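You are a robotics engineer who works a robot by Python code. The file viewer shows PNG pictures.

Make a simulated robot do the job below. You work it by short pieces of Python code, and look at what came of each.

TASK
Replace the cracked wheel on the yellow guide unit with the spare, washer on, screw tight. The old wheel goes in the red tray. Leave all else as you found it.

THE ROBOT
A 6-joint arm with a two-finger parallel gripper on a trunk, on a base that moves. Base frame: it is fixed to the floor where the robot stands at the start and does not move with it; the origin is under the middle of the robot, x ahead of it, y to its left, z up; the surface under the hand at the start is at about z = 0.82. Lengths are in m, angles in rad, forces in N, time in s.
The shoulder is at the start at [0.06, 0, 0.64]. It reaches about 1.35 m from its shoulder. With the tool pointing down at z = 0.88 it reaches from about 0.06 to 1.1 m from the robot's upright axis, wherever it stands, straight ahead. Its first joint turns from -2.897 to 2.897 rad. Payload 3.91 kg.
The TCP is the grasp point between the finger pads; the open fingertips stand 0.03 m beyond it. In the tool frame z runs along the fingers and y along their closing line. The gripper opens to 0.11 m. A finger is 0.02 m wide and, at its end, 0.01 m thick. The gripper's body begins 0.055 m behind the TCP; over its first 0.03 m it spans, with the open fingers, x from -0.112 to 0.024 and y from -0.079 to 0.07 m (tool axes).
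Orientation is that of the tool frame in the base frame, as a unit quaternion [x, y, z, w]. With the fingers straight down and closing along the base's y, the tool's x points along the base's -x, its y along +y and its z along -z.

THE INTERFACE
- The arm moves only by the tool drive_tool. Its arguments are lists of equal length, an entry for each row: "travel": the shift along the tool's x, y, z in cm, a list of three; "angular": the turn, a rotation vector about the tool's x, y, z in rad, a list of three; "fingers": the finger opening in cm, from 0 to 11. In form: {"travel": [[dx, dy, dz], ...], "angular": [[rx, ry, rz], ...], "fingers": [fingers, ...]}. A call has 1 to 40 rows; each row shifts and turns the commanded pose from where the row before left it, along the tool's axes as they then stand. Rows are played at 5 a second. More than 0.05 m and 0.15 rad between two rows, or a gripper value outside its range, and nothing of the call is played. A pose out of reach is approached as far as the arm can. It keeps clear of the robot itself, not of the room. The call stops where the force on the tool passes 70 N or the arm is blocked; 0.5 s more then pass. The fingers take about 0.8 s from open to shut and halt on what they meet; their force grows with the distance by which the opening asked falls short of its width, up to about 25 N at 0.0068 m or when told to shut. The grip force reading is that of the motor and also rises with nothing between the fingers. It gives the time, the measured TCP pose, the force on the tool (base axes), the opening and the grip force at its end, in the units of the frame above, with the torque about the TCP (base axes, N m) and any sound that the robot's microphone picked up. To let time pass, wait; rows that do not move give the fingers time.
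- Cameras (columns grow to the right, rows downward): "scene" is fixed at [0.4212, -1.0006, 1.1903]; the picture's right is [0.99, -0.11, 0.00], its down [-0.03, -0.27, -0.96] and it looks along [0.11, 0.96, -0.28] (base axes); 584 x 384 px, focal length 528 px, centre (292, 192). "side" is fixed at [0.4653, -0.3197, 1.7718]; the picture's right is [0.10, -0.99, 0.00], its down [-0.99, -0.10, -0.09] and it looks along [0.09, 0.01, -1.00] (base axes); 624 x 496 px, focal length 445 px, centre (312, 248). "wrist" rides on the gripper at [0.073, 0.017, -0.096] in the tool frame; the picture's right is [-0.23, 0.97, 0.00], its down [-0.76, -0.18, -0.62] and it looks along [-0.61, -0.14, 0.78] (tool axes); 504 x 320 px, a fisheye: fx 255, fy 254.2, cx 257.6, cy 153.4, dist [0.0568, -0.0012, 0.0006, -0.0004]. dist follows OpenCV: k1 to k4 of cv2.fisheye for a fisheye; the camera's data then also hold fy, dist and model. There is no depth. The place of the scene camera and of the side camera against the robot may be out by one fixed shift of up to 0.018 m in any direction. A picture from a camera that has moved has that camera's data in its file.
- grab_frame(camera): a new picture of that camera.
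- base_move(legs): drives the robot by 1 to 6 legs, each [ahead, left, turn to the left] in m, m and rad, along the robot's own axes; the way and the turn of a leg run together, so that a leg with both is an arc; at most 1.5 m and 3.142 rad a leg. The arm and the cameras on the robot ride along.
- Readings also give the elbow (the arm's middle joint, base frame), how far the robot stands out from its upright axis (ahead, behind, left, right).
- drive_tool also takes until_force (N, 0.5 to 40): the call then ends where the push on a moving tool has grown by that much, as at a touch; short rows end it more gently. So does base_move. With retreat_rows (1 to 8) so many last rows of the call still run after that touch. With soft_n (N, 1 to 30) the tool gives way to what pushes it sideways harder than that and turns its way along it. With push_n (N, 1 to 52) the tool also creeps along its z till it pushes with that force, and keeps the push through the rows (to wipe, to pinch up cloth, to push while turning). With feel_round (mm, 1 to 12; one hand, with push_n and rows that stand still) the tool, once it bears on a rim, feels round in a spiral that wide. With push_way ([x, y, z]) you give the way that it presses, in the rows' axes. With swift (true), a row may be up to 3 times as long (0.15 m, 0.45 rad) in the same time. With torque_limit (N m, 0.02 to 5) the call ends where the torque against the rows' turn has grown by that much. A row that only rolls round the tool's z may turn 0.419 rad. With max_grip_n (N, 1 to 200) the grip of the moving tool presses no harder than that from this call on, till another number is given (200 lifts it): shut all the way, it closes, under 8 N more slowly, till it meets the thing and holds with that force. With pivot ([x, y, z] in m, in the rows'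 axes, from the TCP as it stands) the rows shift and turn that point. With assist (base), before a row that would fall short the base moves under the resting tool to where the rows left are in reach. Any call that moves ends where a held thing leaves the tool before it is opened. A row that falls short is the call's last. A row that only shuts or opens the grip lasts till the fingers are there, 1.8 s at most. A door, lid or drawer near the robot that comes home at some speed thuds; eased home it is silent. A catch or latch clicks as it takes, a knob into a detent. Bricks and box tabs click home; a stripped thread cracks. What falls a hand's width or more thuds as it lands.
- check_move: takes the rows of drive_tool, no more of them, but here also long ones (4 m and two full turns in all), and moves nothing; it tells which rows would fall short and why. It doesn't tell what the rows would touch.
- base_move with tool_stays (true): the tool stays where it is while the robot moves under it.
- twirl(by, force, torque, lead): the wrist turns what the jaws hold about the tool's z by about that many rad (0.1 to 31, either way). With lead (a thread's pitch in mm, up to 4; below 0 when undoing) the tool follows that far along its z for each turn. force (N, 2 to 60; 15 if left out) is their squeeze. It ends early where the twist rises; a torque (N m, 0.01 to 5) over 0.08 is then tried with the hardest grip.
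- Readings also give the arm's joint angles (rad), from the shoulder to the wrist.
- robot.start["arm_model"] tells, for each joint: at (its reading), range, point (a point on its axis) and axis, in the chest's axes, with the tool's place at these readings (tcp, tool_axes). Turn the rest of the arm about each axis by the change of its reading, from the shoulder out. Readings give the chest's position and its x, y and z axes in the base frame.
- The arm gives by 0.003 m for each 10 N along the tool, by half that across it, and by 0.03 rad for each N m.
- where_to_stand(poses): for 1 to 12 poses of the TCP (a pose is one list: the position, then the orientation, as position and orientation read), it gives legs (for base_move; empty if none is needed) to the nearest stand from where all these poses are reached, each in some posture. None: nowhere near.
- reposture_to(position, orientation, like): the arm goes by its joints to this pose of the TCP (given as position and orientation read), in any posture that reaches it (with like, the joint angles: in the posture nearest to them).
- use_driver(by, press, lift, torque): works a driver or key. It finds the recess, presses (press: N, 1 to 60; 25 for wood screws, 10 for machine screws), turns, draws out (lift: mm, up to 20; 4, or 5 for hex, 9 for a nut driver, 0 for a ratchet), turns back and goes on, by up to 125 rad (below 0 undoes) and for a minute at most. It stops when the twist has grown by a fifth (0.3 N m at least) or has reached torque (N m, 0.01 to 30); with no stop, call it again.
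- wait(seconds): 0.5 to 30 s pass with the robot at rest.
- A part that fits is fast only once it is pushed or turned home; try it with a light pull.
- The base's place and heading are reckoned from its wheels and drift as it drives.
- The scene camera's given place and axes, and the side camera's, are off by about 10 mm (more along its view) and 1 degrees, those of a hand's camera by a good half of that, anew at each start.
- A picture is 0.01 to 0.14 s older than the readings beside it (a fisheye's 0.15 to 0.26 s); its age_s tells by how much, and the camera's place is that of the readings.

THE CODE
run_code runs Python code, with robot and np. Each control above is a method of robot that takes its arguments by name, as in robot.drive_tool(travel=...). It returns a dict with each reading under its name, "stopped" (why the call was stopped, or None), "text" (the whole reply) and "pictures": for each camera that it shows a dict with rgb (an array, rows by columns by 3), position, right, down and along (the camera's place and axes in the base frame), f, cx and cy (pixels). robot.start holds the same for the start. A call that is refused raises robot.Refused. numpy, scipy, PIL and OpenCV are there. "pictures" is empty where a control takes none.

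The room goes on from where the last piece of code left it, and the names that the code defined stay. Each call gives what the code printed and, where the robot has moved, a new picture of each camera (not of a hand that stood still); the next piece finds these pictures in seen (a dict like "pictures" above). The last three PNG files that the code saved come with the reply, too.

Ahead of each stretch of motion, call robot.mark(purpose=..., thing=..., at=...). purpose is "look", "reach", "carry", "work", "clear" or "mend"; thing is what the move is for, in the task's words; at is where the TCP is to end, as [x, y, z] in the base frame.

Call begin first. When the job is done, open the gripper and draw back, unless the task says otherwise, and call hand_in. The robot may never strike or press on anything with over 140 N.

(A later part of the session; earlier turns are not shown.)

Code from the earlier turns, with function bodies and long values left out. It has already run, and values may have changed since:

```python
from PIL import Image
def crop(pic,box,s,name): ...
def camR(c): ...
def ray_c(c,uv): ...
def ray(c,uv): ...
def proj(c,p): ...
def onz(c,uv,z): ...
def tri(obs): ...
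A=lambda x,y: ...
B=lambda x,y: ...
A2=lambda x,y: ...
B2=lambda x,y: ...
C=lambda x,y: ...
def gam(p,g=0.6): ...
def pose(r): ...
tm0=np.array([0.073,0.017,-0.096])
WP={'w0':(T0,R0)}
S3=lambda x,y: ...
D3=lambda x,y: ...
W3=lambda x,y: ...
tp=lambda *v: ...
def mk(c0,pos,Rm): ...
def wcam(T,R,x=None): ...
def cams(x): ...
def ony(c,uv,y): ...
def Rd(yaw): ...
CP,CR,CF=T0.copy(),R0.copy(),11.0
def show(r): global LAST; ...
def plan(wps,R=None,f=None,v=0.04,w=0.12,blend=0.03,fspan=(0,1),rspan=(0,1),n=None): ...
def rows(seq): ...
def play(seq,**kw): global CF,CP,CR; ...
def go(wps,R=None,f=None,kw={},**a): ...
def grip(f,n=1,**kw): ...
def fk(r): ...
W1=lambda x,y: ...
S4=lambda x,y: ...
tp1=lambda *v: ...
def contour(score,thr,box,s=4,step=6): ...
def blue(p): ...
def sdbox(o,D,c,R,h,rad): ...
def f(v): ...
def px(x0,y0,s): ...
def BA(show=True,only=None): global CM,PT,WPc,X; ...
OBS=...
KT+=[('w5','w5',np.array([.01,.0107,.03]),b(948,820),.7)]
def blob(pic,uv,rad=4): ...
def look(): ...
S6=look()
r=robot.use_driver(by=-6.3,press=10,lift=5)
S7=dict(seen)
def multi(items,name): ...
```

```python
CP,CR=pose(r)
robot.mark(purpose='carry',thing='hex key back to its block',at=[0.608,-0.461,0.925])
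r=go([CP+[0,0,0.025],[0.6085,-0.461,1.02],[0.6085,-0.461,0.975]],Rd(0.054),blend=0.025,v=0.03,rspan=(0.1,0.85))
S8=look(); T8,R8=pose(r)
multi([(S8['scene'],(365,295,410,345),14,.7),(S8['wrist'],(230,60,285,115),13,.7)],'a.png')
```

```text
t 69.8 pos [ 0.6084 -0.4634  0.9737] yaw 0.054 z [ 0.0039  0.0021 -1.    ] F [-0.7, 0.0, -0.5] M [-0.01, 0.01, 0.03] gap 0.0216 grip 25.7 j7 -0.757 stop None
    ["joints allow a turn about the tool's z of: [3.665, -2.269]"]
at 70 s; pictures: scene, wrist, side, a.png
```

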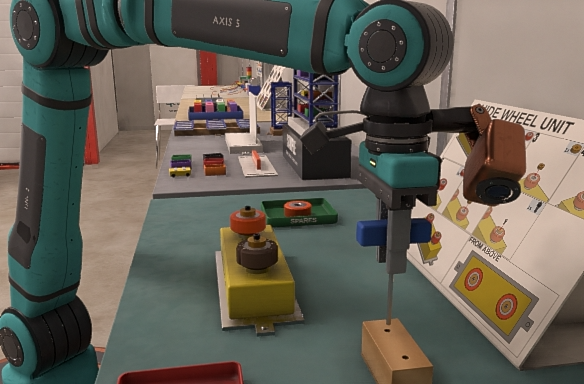

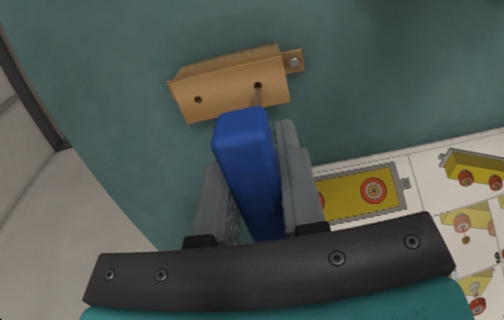

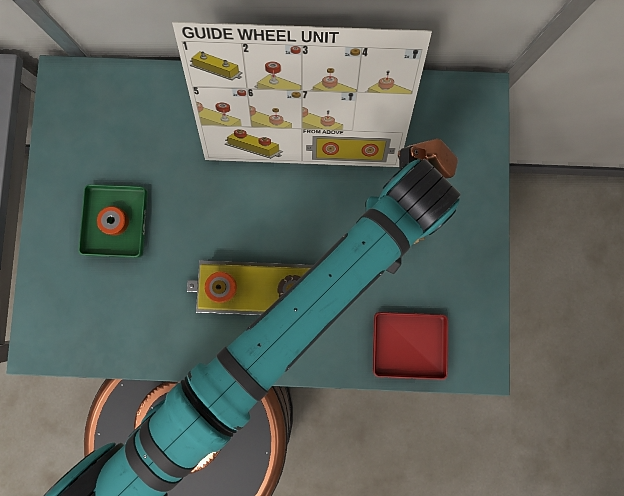

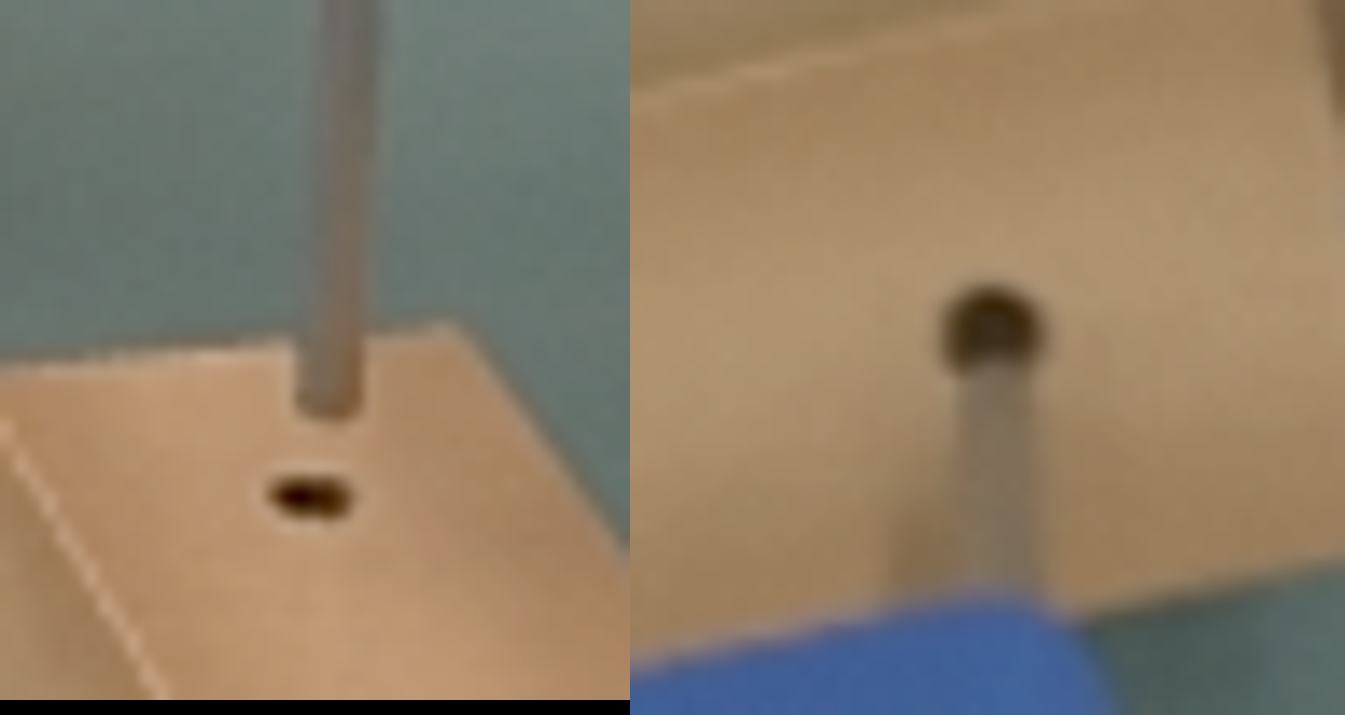

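```python
a=px(365,295,14); b=px(230,60,13); cw=wcam(T8,R8)
tip=tri([(CM['sc'],a(329,406)),(cw,b(366,386))]); h=tri([(CM['sc'],a(311,497)),(cw,b(362,332))])
print(tip,h,h[0]-tip[0],R8.T@(tip[0]-T8))
```

```text
(array([ 0.6096, -0.4634,  0.8721]), [array([-0.5,  0.2]), array([0.1, 0.8])]) (array([ 0.6089, -0.4635,  0.8641]), [array([-0.2,  0.1]), array([0. , 0.3])]) [-0.0008 -0.0001 -0.008 ] [-0.0008 -0.0002  0.1016]
at 70 s; pictures: none, as the robot has not moved
```

```python
p=CP+[-0.0011,0.0001,-0.004]
r=go([p,p+[0,0,-0.046]],v=0.005,blend=0.002,kw=dict(until_force=5))
```

```text
t 72.7 pos [ 0.6077 -0.4629  0.9269] yaw 0.052 z [ 0.0059  0.0022 -1.    ] F [0.1, -0.7, 1.9] M [0.03, -0.05, -0.01] gap 0.0216 grip 24.4 j7 -0.759 stop None
    ["joints allow a turn about the tool's z of: [3.665, -2.269]"]
at 73 s; pictures: scene, wrist, side
```

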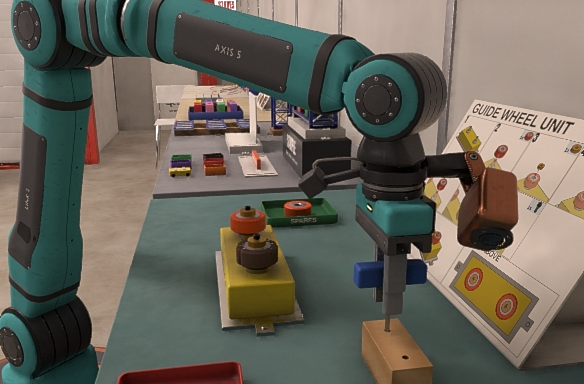

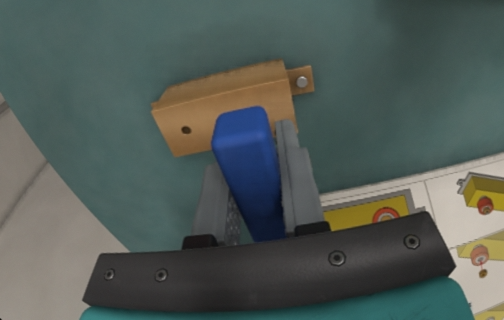

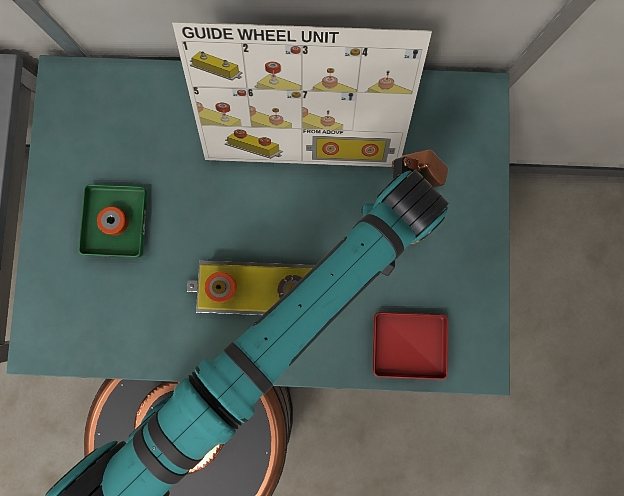

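```python
KEYCMD=(CP.copy(),CR.copy())
robot.mark(purpose='clear',thing='hex key',at=[0.608,-0.462,0.99])
r=grip(4.0)
robot.mark(purpose='reach',thing='screw of the cracked wheel',at=[0.470,-0.294,0.950])
r=go([[CP[0],CP[1],1.005],[0.4704,-0.2932,0.995],[0.4704,-0.2932,0.960]],f=2.0,fspan=(0.35,0.8),blend=0.025,v=0.035)
S9=look(); T9,R9=pose(r)
multi([(S9['scene'],(235,205,280,260),16,.7),(S9['wrist'],(200,85,305,175),9,.7)],'a.png')
```

```text
t 73.3 pos [ 0.6071 -0.4615  0.9241] yaw 0.052 z [ 0.0039  0.0021 -1.    ] F [-0.9, 0.1, 0.1] M [-0.04, 0.01, -0.02] gap 0.0404 grip 0.0 j7 -0.759 stop None
    ['mean force: [0.36, 0.47, 0.41]', "joints allow a turn about the tool's z of: [3.665, -2.269]"]
t 76.0 pos [ 0.4693 -0.2953  0.9611] yaw 0.054 z [ 0.0041 -0.0019 -1.    ] F [0.1, -0.3, 0.1] M [0.01, -0.02, 0.03] gap 0.0216 grip 0.0 j7 -0.679 stop None
    ["joints allow a turn about the tool's z of: [3.665, -2.269]"]
at 76 s; pictures: scene, wrist, side, a.png
```

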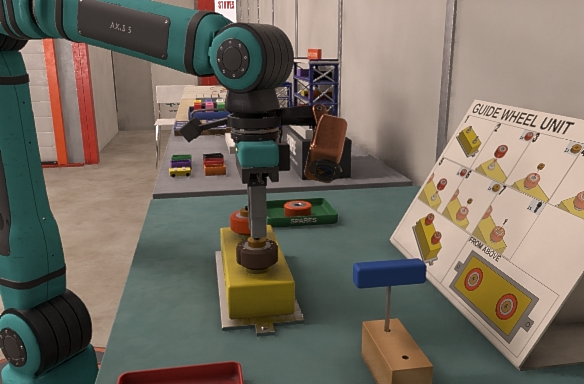

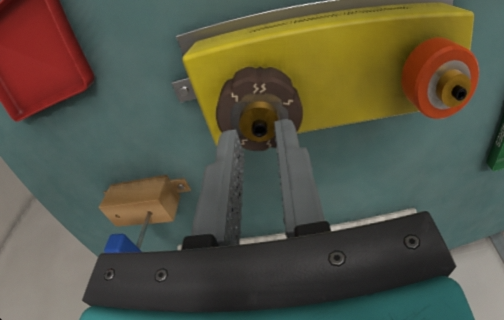

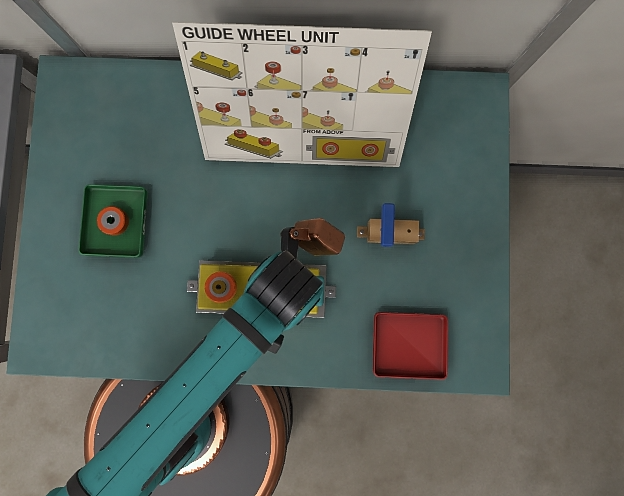

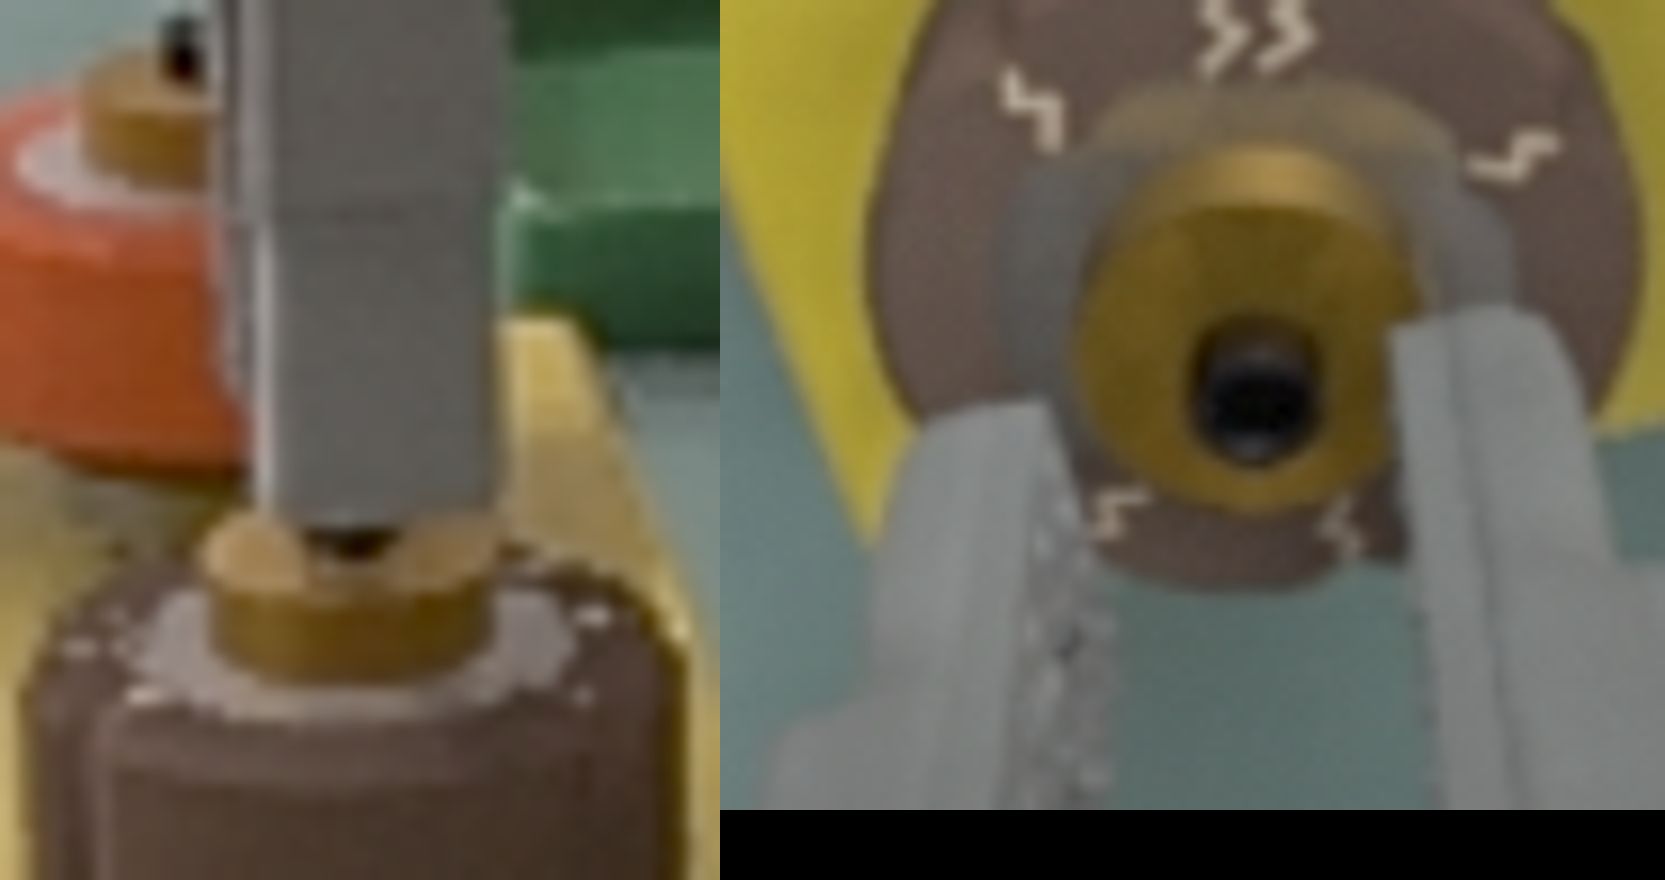

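```python
a=px(235,205,16); b=px(200,85,9); WP['w9']=(T9,R9)
OBS+=[('w9','washer',b(535,359),.4),('sc','washer',a(352,551),.4),('w5','washer',px(180,40,10)(768,403),.4),('sd','washer',B(857,350)-.5,.5),
('w9','head9',b(536,405),.4),('sc','head9',px(240,215,18)(302,360),.5)]
KT+=[('w9','w9',np.array([.01,-.0108,.03]),b(325,402),.5),('w9','w9',np.array([.01,.0108,.03]),b(671,325),.5),('w9','w9',np.array([-.01,-.0108,.03]),b(398,598),1.),
('sc','w9',np.array([.01,-.0208,.03]),a(266,526),.6),('sc','w9',np.array([-.01,-.0208,.03]),a(503,520),.6)]
BA(only=['hole','screw_old','washer','head9','spare'])
T,R=WPc['w9']
for n in('washer','head9'): print(n,R.T@(PT[n]-T))
print(T,CP)
def circ(c,r,n=40): 
    t=np.linspace(0,2*np.pi,n); return np.array(c)+r*np.c_[np.cos(t),np.sin(t),0*t]
from PIL import ImageDraw
def over(pic,cam,box,s,curves,g=.7):
    im=Image.fromarray(gam(pic,g)).crop(box); im=im.resize((im.width*s,im.height*s),Image.BICUBIC); d=ImageDraw.Draw(im)
    for cu in curves:
        u=(proj(cam,np.array(cu))+.5-box[:2])*s; d.line([tuple(x) for x in u],fill=(0,255,0))
    return im
def side_by(ims,name):
    o=Image.new('RGB',(sum(i.width for i in ims),max(i.height for i in ims))); x=0
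    for i in ims: o.paste(i,(x,0)); x+=i.width
    o.save(name)
def fing(T,R,g):
    return [[T+R@np.array(p) for p in [(.01,s*g/2,0),(.01,s*g/2,.03),(-.01,s*g/2,.03),(-.01,s*g/2,0)]] for s in(-1,1)]
wc=PT['washer']
cv=[circ(wc,.013),circ(wc-[0,0,.008],.013),circ(PT['head9'],.00425)]+fing(T,R,.0216)
side_by([over(S9['scene'],CM['sc'],(235,205,280,260),16,cv),over(S9['wrist'],CM['w9'],(200,85,305,175),9,cv)],'a.png')
```

```text
[[ 0.0177  0.0138 -0.0138  0.0115  0.0016 -0.0042]
 [ 0.007  -0.0072 -0.0062 -0.0054 -0.0034 -0.004 ]
 [ 0.011   0.0016  0.0031 -0.0034  0.0031  0.0002]
 [-0.0008 -0.0007 -0.0005  0.0005  0.001  -0.0003]
 [ 0.     -0.0004 -0.0008 -0.0001  0.0001 -0.0001]
 [-0.0002  0.0003  0.0007 -0.0002  0.      0.0004]
 [-0.0007  0.0006  0.001  -0.0005 -0.0005  0.    ]
 [ 0.0021  0.0002 -0.0002  0.0003 -0.0003 -0.0003]]
head9 [ 0.469  -0.2942  0.9252] [0.9 0.7 1. ] [('w9', [0.0, 0.1]), ('sc', [-0.4, 0.3])]
hole [ 0.612  -0.517   0.8635] [0.9 0.8 1.2] [('sc', [-0.1, 0.1]), ('sd', [-0.0, 0.0]), ('w0', [0.2, 0.2]), ('w1', [0.1, -0.3]), ('w2', [-0.0, 0.2]), ('sc', [-0.0, 0.1]), ('sd', [-0.1, 0.0]), ('w5', [-0.1, 0.0])]
screw_old [ 0.4697 -0.2944  0.9247] [0.7 0.7 0.9] [('sc', [0.0, 0.2]), ('sd', [0.3, 0.1]), ('w0', [-0.2, -0.4]), ('w5', [0.1, 0.1]), ('sc', [0.1, 0.0])]
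spare [0.5772 0.0988 0.849 ] [1.8 2.2 2.9] [('sc', [-0.2, 0.1]), ('w0', [-0.1, 0.2]), ('sd', [-0.1, 0.1])]
washer [ 0.4697 -0.2943  0.9187] [0.8 0.6 0.9] [('w9', [0.2, 0.4]), ('sc', [-0.1, 0.2]), ('w5', [-0.1, -0.5]), ('sd', [0.2, 0.1])]
washer [0.0019 0.001  0.0422]
head9 [0.0025 0.0011 0.0357]
[ 0.4714 -0.2951  0.9609] [ 0.4704 -0.2932  0.96  ]
at 76 s; pictures: a.png
```

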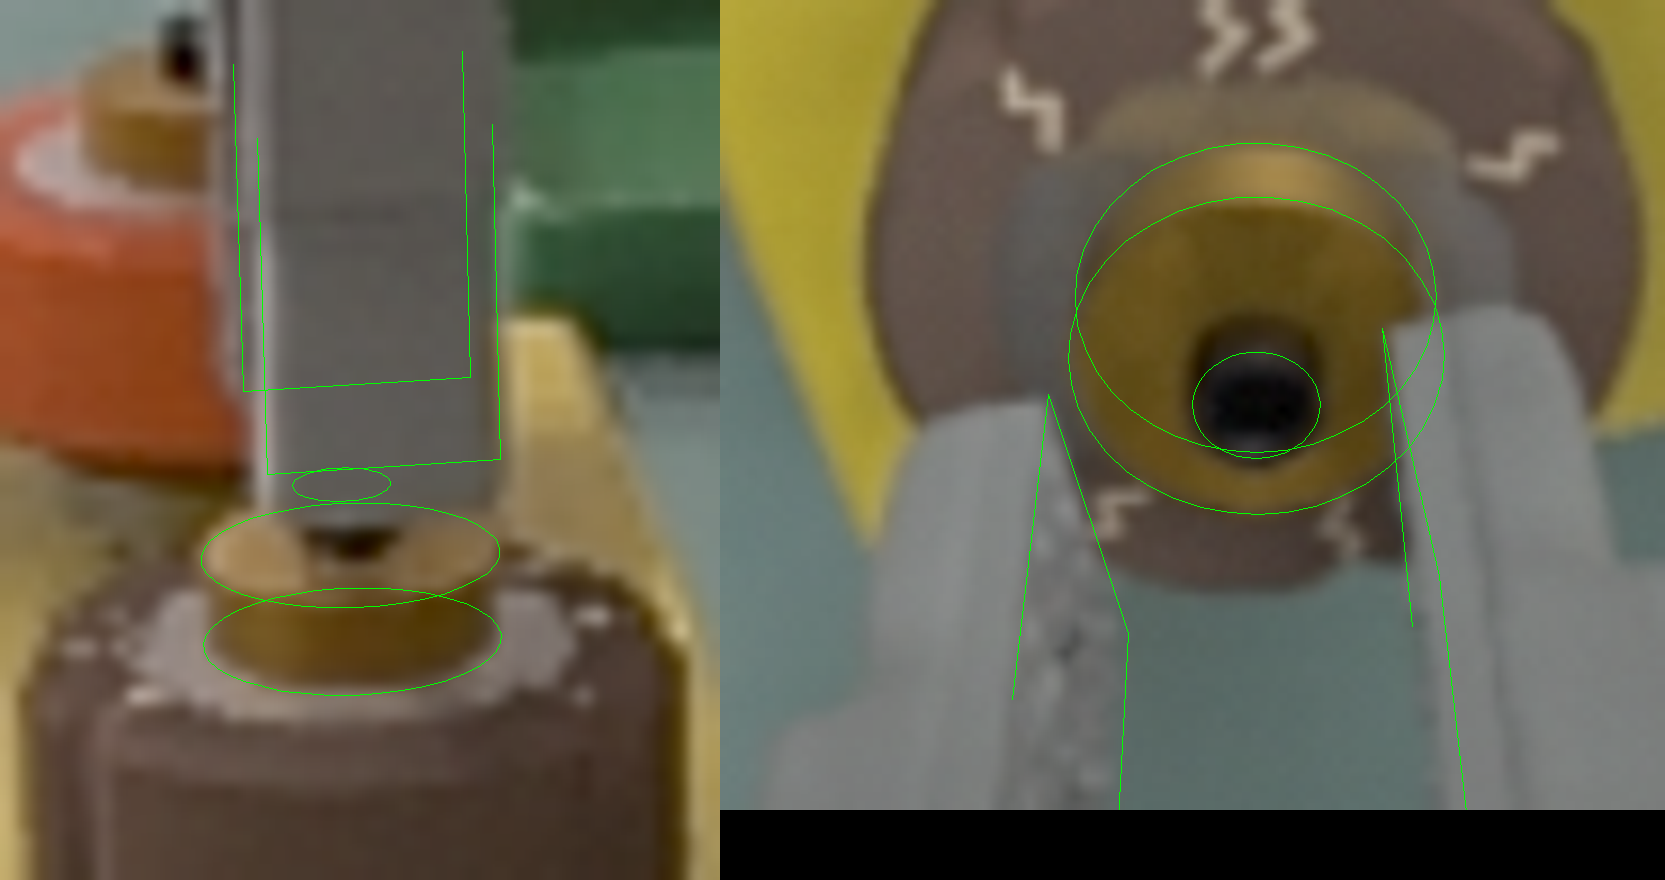

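```python
r=go([CP+CR@np.array([0.0015,0.001,0.011])],v=0.006)
SCRCMD=(CP.copy(),CR.copy()); S10=look(); T10,R10=pose(r)
robot.mark(purpose='work',thing='screw of the cracked wheel',at=[0.470,-0.294,0.955])
r=robot.twirl(by=-31,lead=-0.8); show(r)
S11=look(); T11,R11=pose(r)
multi([(S10['scene'],(235,205,280,260),16,.7),(S10['wrist'],(200,85,305,175),9,.7)],'a.png')
multi([(S11['scene'],(235,205,280,260),16,.7),(S11['wrist'],(200,85,305,175),9,.7)],'b.png')
```

```text
t 76.8 pos [ 0.4709 -0.2932  0.9508] yaw 0.054 z [ 0.0041 -0.0019 -1.    ] F [0.4, -0.7, 5.1] M [-0.03, 0.01, 0.01] gap 0.0216 grip 0.1 j7 -0.679 stop None
    ["joints allow a turn about the tool's z of: [3.665, -2.269]"]
t 138.0 pos [ 0.4703 -0.296   0.9598] yaw 1.991 z [ 0.0106 -0.0021 -0.9999] F [0.2, -0.1, -0.1] M [0.01, -0.03, 0.0] gap 0.0088 grip 16.3 j7 -2.621 stop it has come off its thread and is still held
    ['fingers rolled: -27.053', 'strokes: 10', 'stopped: it has come off its thread and is still held']
at 138 s; pictures: scene, wrist, side, a.png, b.png
```

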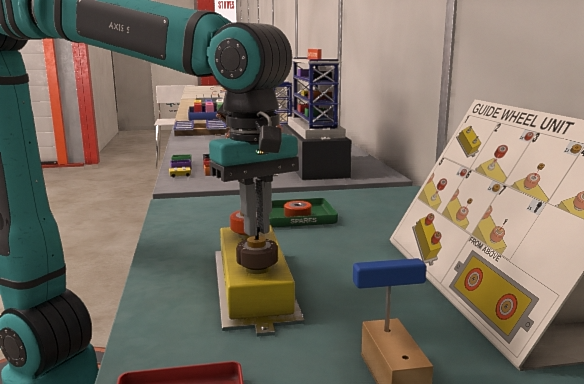

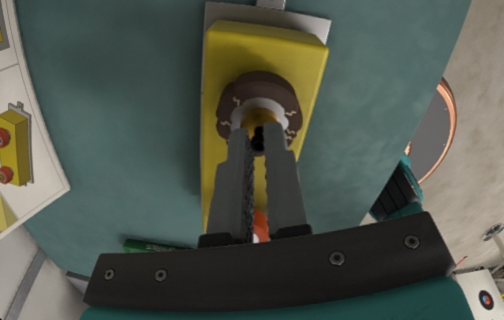

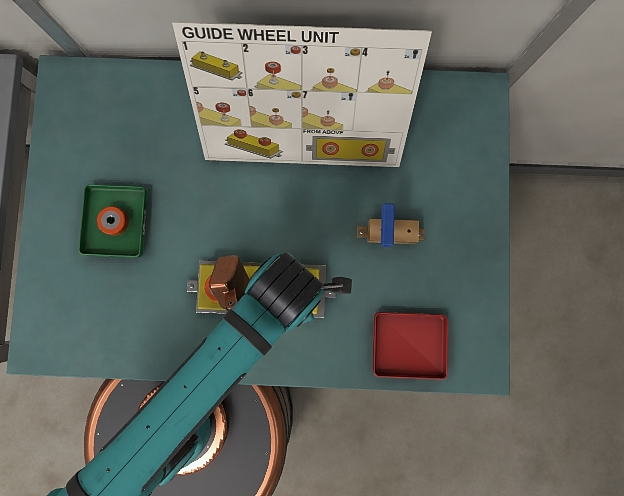

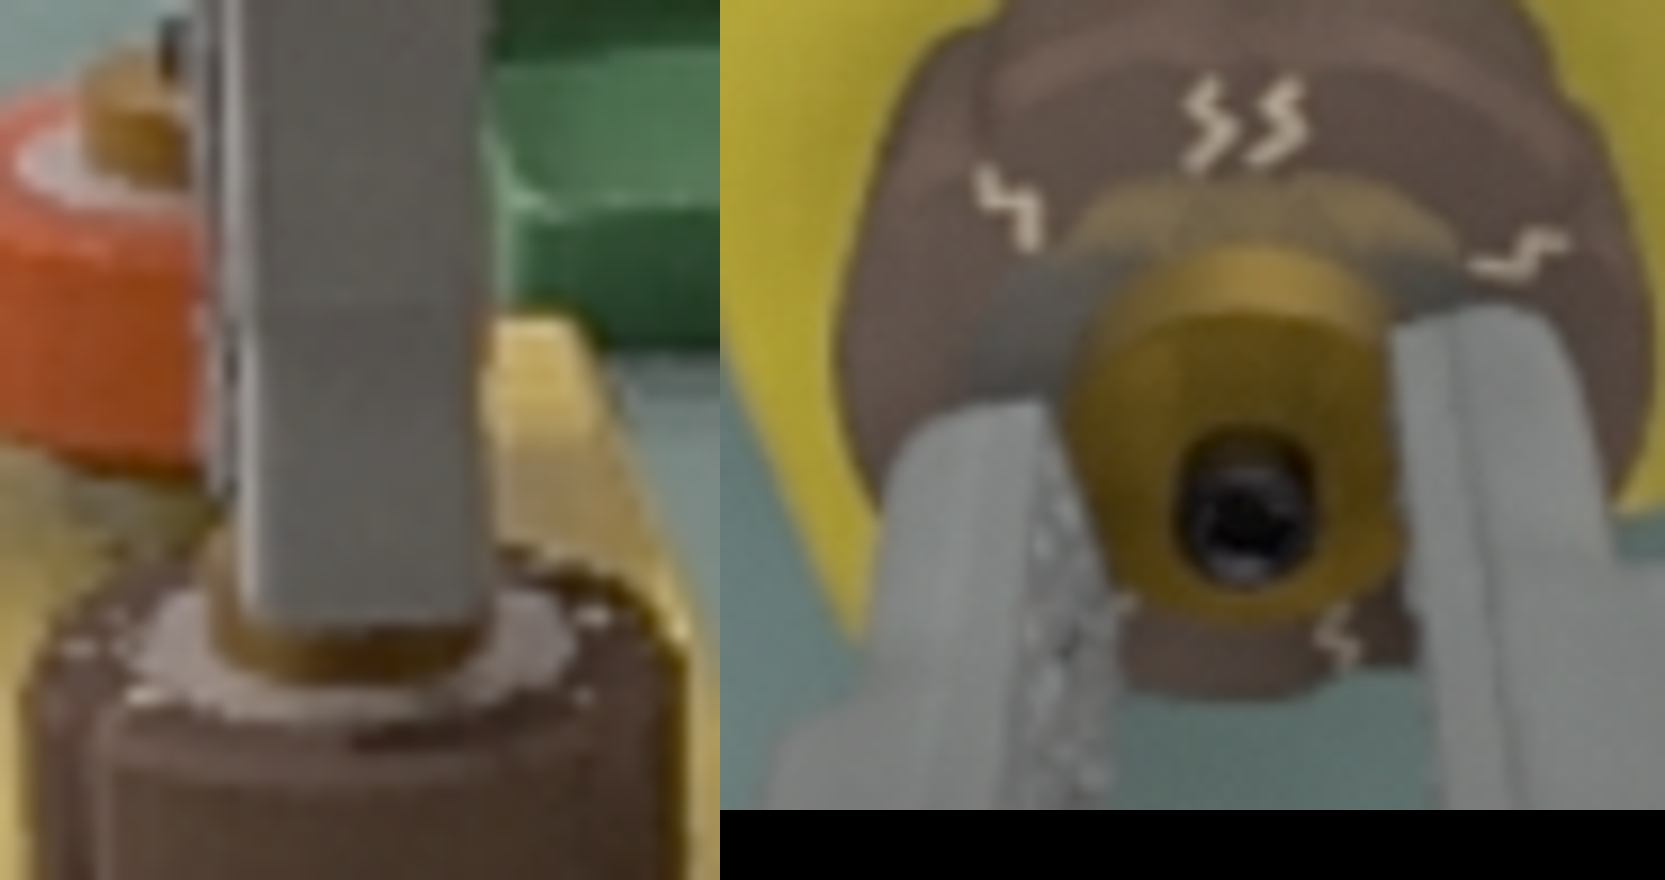

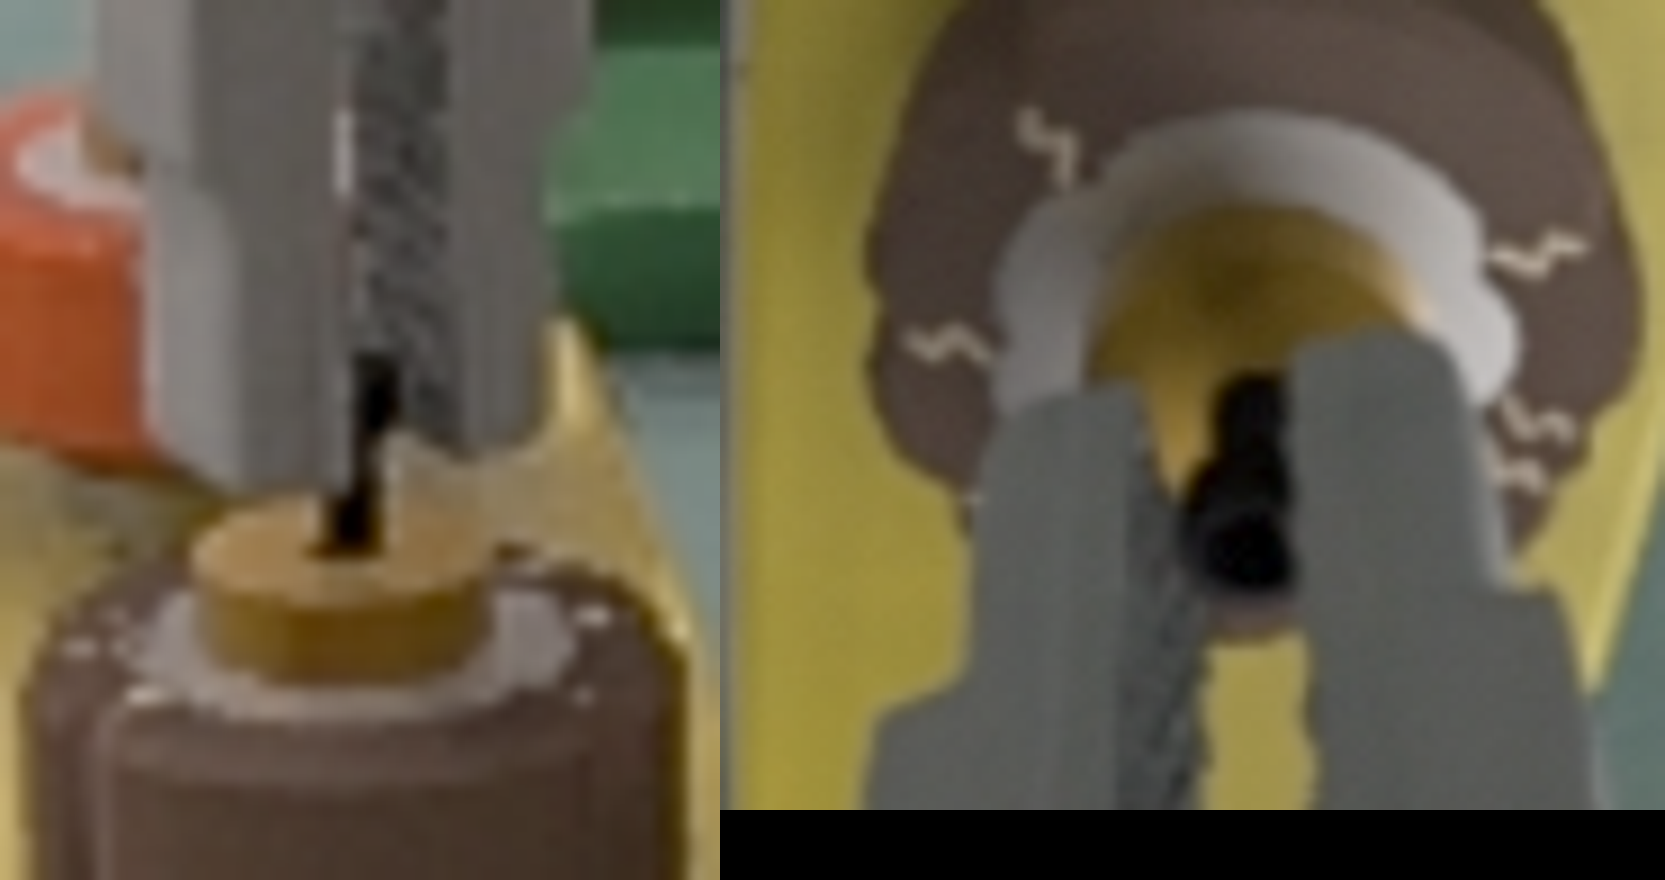

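```python
CP,CR=pose(r); CF=0.0
print(fk(r)[0], S11['wrist']['position']-R11@tm0)
robot.mark(purpose='carry',thing='screw to the hole in the block',at=[0.612,-0.517,0.896])
r=go([[CP[0],CP[1],1.005],[0.612,-0.516,1.015],[0.612,-0.516,0.916]],Rd(1.62),f=0.0,blend=0.035,v=0.03,rspan=(0.15,0.7))
S12=look(); T12,R12=pose(r)
multi([(S12['scene'],(380,315,430,370),16,.7),(S12['wrist'],(225,85,295,165),11,.7)],'a.png')
```

```text
[ 0.4688 -0.2958  0.9629] [ 0.4707 -0.2953  0.9609]
t 141.4 pos [ 0.6131 -0.514   0.9138] yaw 1.625 z [-0.0029  0.0028 -1.    ] F [0.2, -0.2, -0.2] M [-0.01, -0.03, 0.01] gap 0.0088 grip 16.4 j7 -2.372 stop None
    ["joints allow a turn about the tool's z of: [5.236, -0.524]"]
at 141 s; pictures: scene, wrist, side, a.png
```

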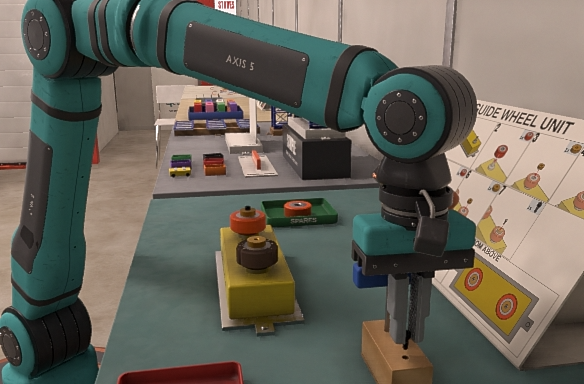

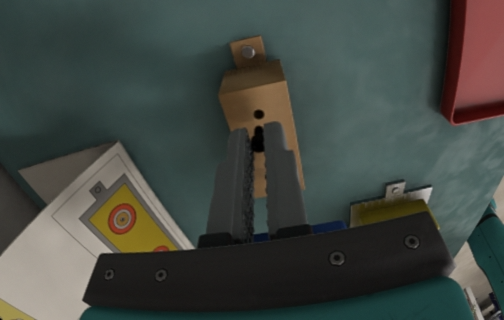

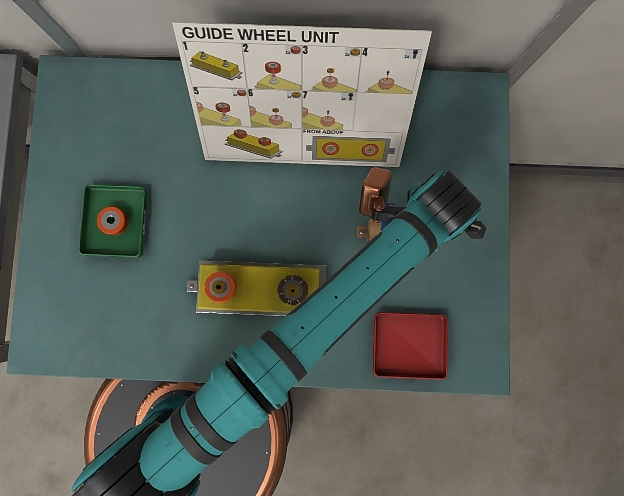

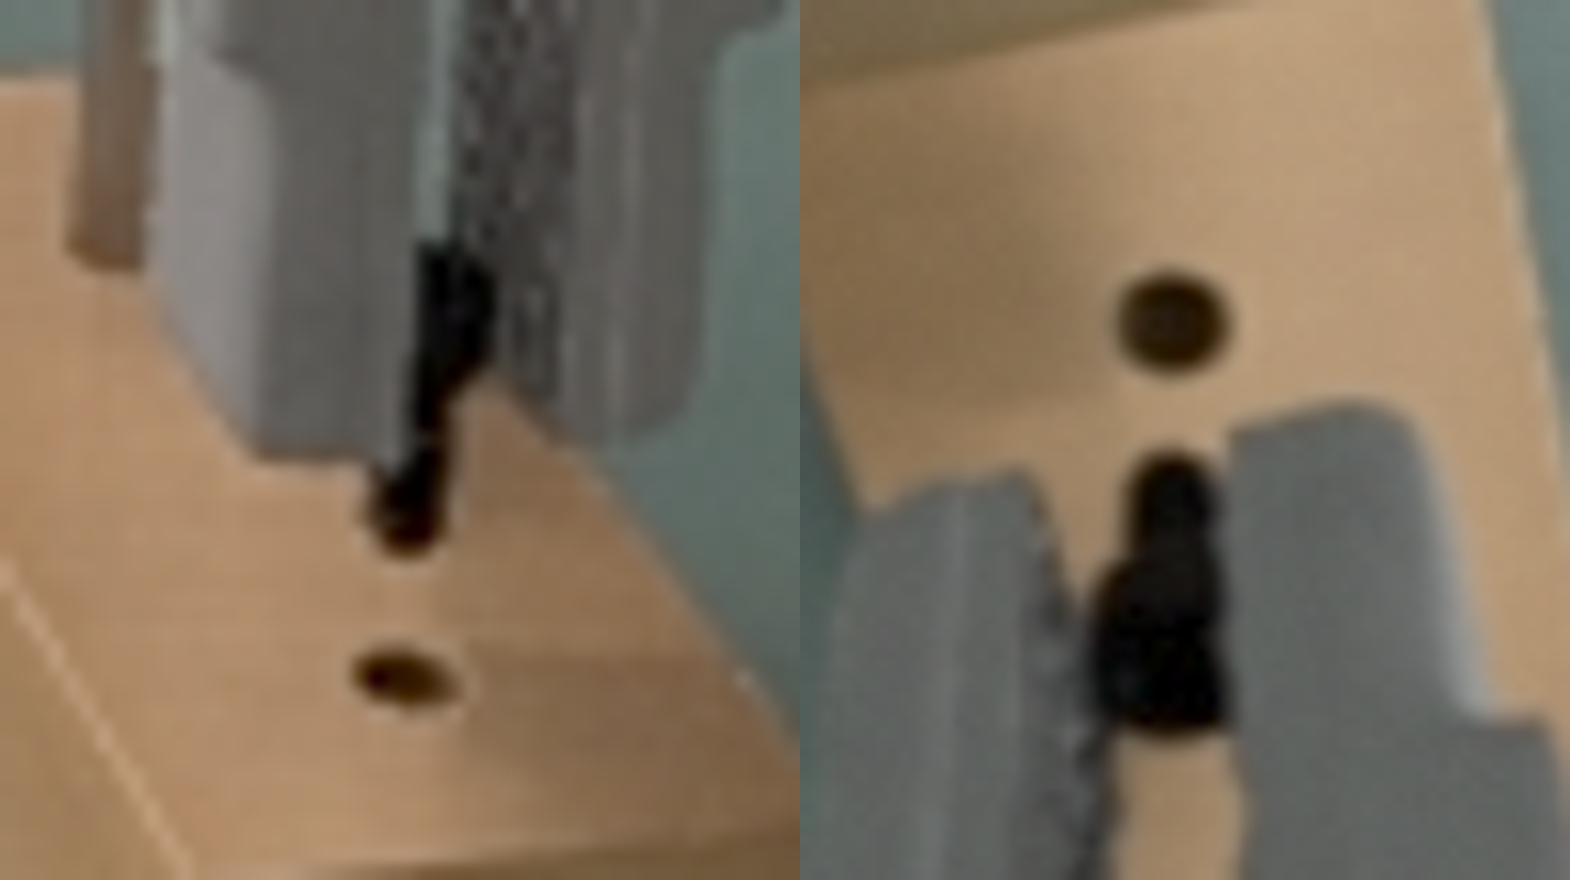

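```python
a=px(380,315,16); b=px(225,85,11); cw=wcam(T12,R12)
tip=tri([(CM['sc'],a(407,535)),(cw,b(372,487))]); h=tri([(CM['sc'],a(404,679)),(cw,b(373,323))])
print(tip,h,h[0]-tip[0],R12.T@(tip[0]-T12),R12.T@(h[0]-T12))
ct=wcam(np.zeros(3),np.eye(3))
for z in(.040,.042,.044): print(z,onz(ct,b(372,487),z))
for z in(.025,.026,.027): print(z,onz(ct,b(372,670),z))
print(CP,fk(r)[0], S12['wrist']['position']-R12@tm0)
```

```text
(array([ 0.6131, -0.513 ,  0.8716]), [array([-0., -0.]), array([-0., -0.])]) (array([ 0.6114, -0.5199,  0.8653]), [array([0.4, 0.1]), array([0.6, 0.2])]) [-0.0017 -0.0068 -0.0064] [-0.0008 -0.0002  0.0422] [0.0059 0.0019 0.0485]
0.04 [0.0005 0.0002 0.04  ]
0.042 [-0.0007 -0.0001  0.042 ]
0.044 [-0.002  -0.0004  0.044 ]
0.025 [-0.0012 -0.0003  0.025 ]
0.026 [-0.0019 -0.0005  0.026 ]
0.027 [-0.0026 -0.0006  0.027 ]
[ 0.612 -0.516  0.916] [ 0.6105 -0.5126  0.9174] [ 0.6132 -0.5116  0.9137]
at 141 s; pictures: none, as the robot has not moved
```

```python
r=go([CP+[-0.0015,-0.0065,-0.003]],v=0.005)
S13=look(); T13,R13=pose(r)
print(CP,fk(r)[0], S13['wrist']['position']-R13@tm0)
multi([(S13['scene'],(380,315,430,370),16,.7),(S13['wrist'],(225,85,295,165),11,.5)],'a.png')
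```

```text
t 142.4 pos [ 0.6107 -0.5213  0.9111] yaw 1.625 z [-0.0029  0.0028 -1.    ] F [-0.2, -0.2, -1.0] M [0.0, 0.02, -0.01] gap 0.0088 grip 15.8 j7 -2.381 stop None
    ["joints allow a turn about the tool's z of: [5.236, -0.524]"]
[ 0.6105 -0.5225  0.913 ] [ 0.6079 -0.5202  0.9143] [ 0.6106 -0.5205  0.9103]
at 142 s; pictures: scene, wrist, side, a.png
```

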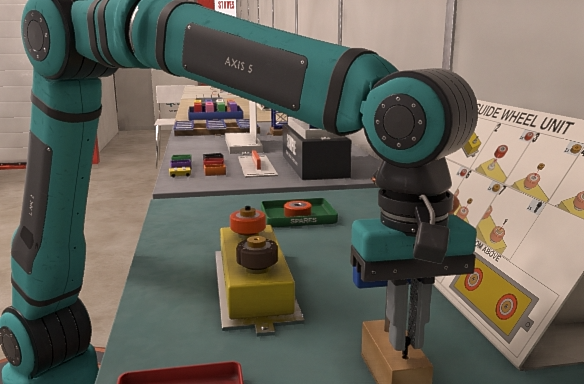

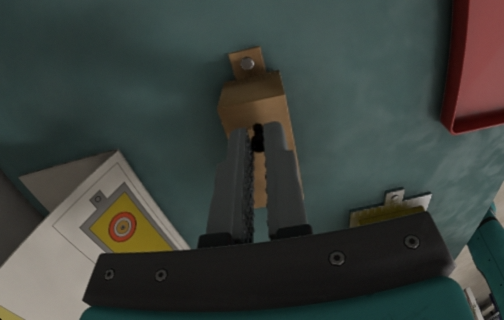

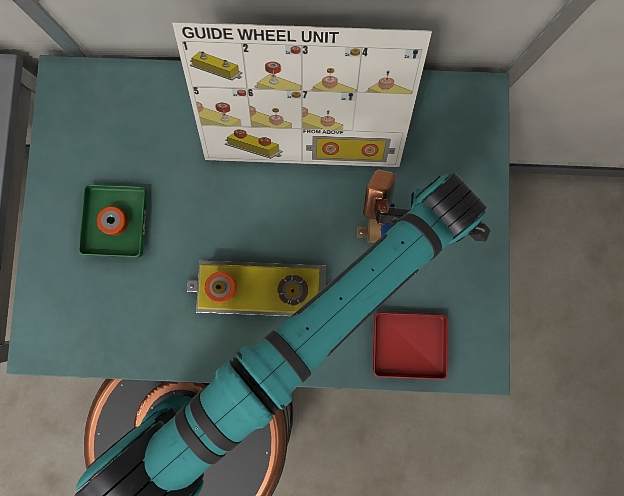

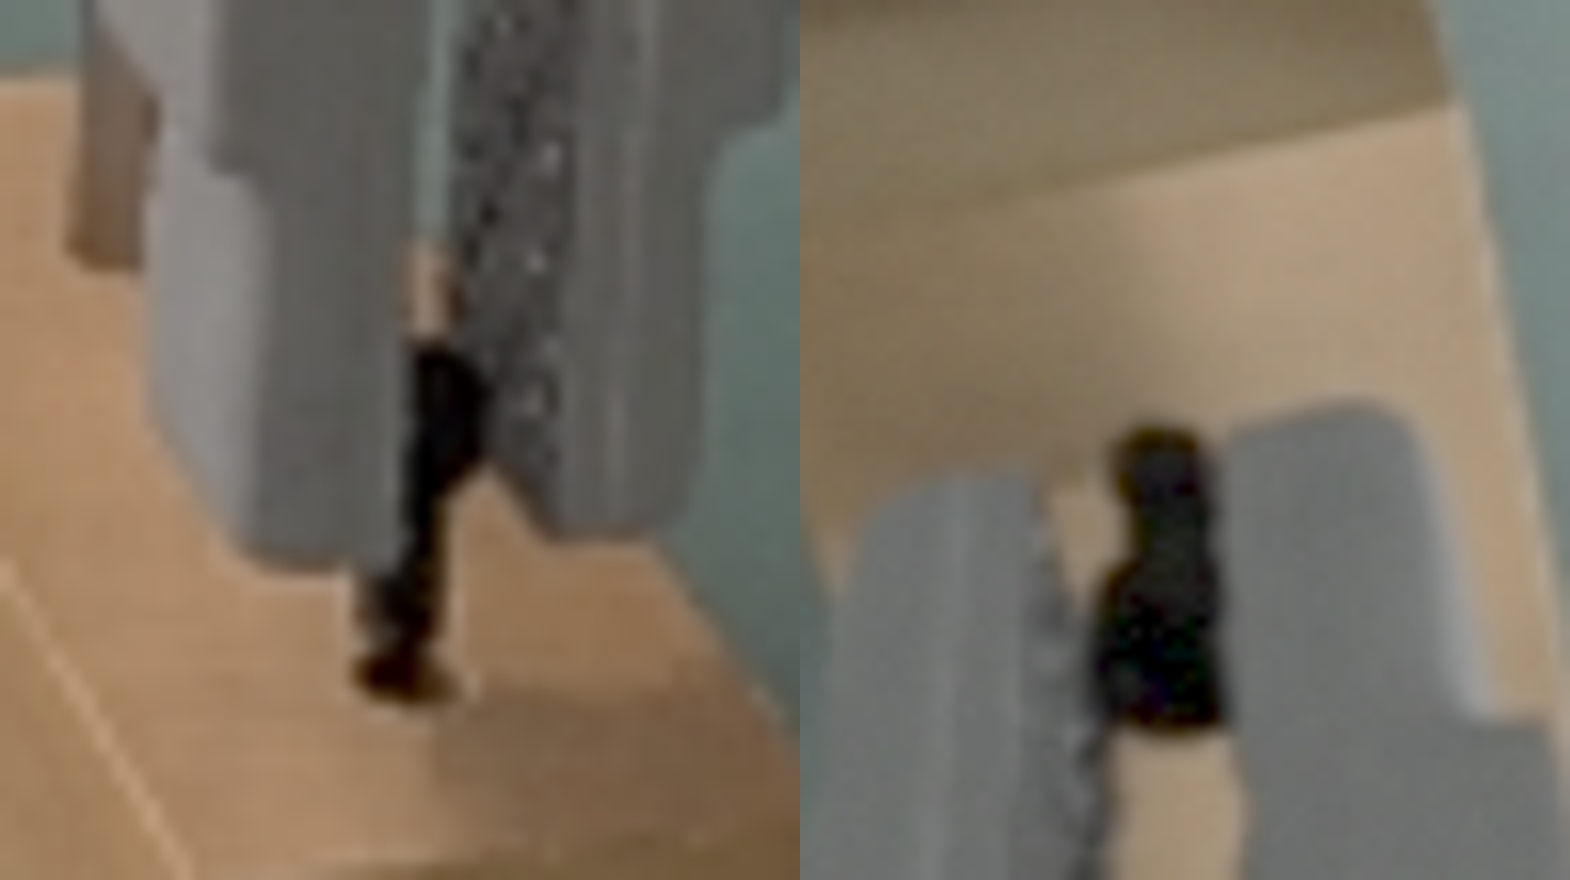

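```python
cw=wcam(T13,R13)
tip=tri([(CM['sc'],a(399,635)),(cw,b(372,487))]); h=tri([(CM['sc'],a(404,679)),(cw,b(360,473))])
print(tip,h,h[0]-tip[0],R13.T@(tip[0]-T13),R13.T@(h[0]-T13))
```

```text
(array([ 0.6106, -0.5202,  0.8688]), [array([0.1, 0.1]), array([0.2, 0.1])]) (array([ 0.6116, -0.5185,  0.8645]), [array([0.1, 0. ]), array([0.1, 0. ])]) [ 0.001   0.0016 -0.0043] [-0.001  -0.      0.0423] [-0.0026 -0.0012  0.0466]
at 142 s; pictures: none, as the robot has not moved
```

```python
r=go([CP+[0.0008,0.0013,-0.0025]],v=0.005)
S14=look(); T14,R14=pose(r)
print(CP,fk(r)[0], S14['wrist']['position']-R14@tm0)
multi([(S14['scene'],(380,315,430,370),16,.7),(S14['wrist'],(225,85,295,165),11,.5)],'a.png')
```

```text
t 143.1 pos [ 0.6115 -0.5202  0.9082] yaw 1.625 z [-0.0029  0.0028 -1.    ] F [-0.4, 0.5, -0.5] M [-0.03, -0.03, -0.01] gap 0.0088 grip 16.4 j7 -2.379 stop None
    ["joints allow a turn about the tool's z of: [5.236, -0.524]"]
[ 0.6113 -0.5212  0.9105] [ 0.6092 -0.5183  0.9121] [ 0.6116 -0.5181  0.9082]
at 143 s; pictures: scene, wrist, side, a.png
```

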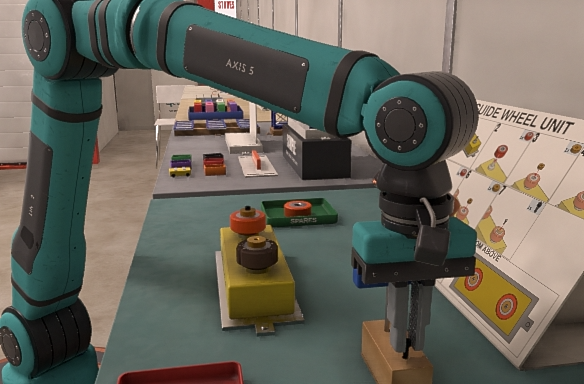

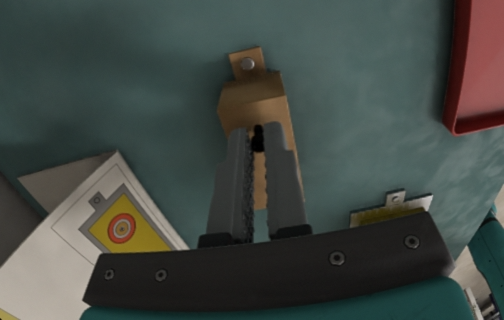

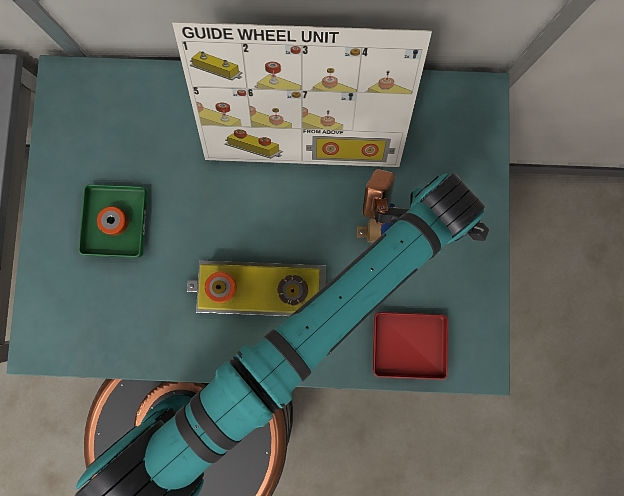

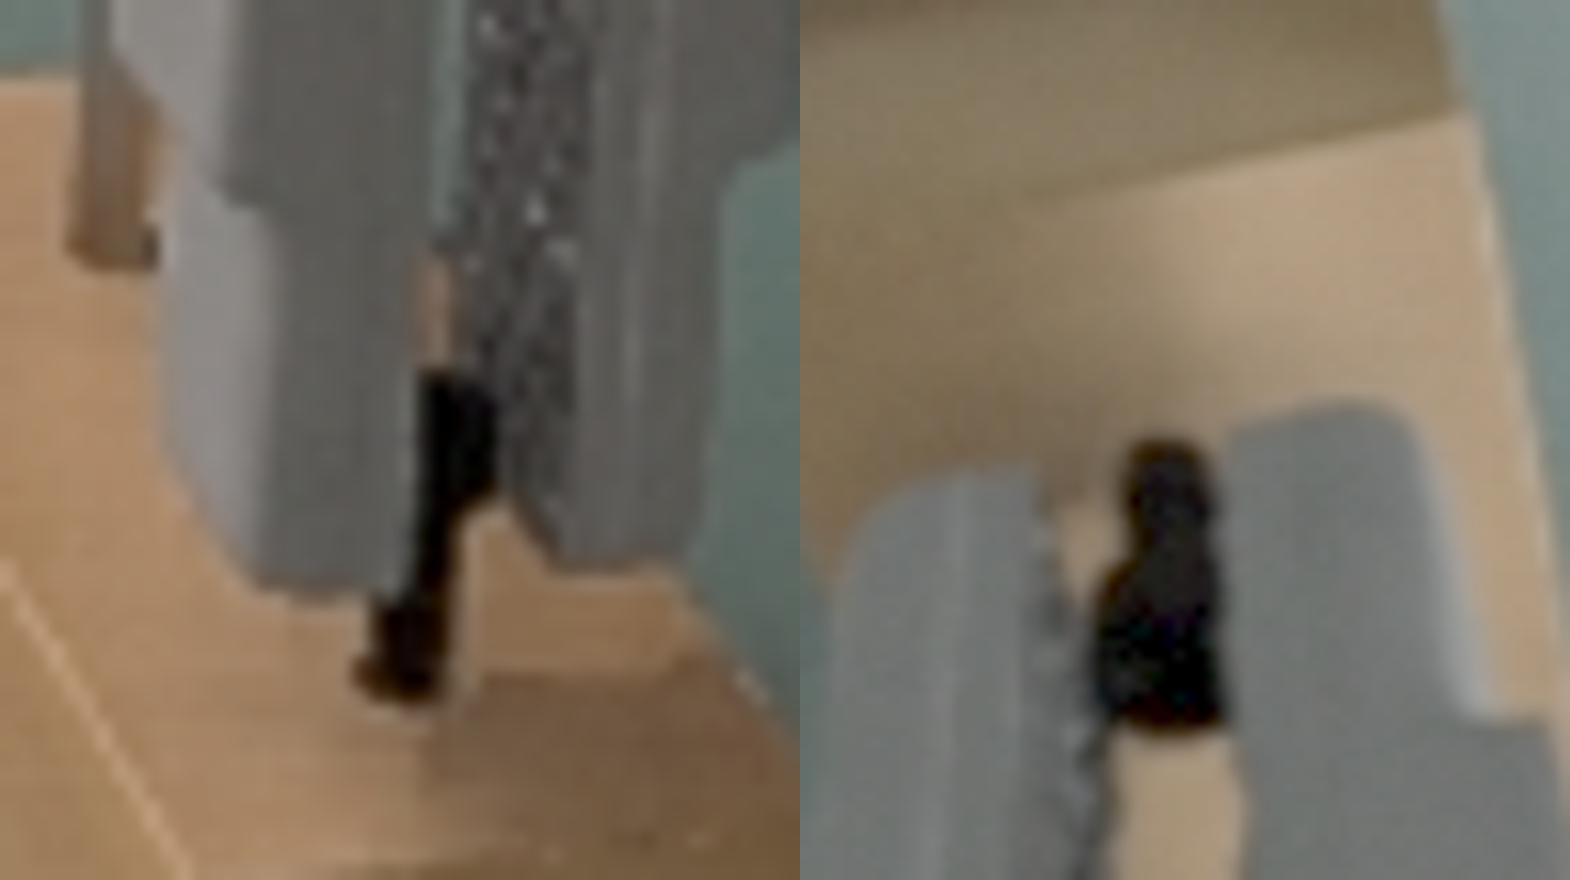

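```python
r=go([CP+[0,0,-0.0135]],v=0.002,kw=dict(until_force=3))
S15=look(); T15,R15=pose(r)
multi([(S15['scene'],(380,315,430,370),16,.7),(S15['wrist'],(225,85,295,165),11,.5)],'a.png')
```

```text
t 144.5 pos [ 0.6109 -0.5193  0.9075] yaw 1.625 z [-0.0029  0.0028 -1.    ] F [-0.2, 0.7, -0.4] M [-0.02, -0.01, 0.0] gap 0.0088 grip 16.5 j7 -2.379 stop stopped in row 5: the force on the tool changed by as much as was asked; the commanded pose now lies on the row's line, as far along as the tool got
    ["joints allow a turn about the tool's z of: [5.236, -0.524]", "stopped in row 5: the force on the tool changed by as much as was asked; the commanded pose now lies on the row's line, as far along as the tool got"]
at 144 s; pictures: scene, wrist, side, a.png
```

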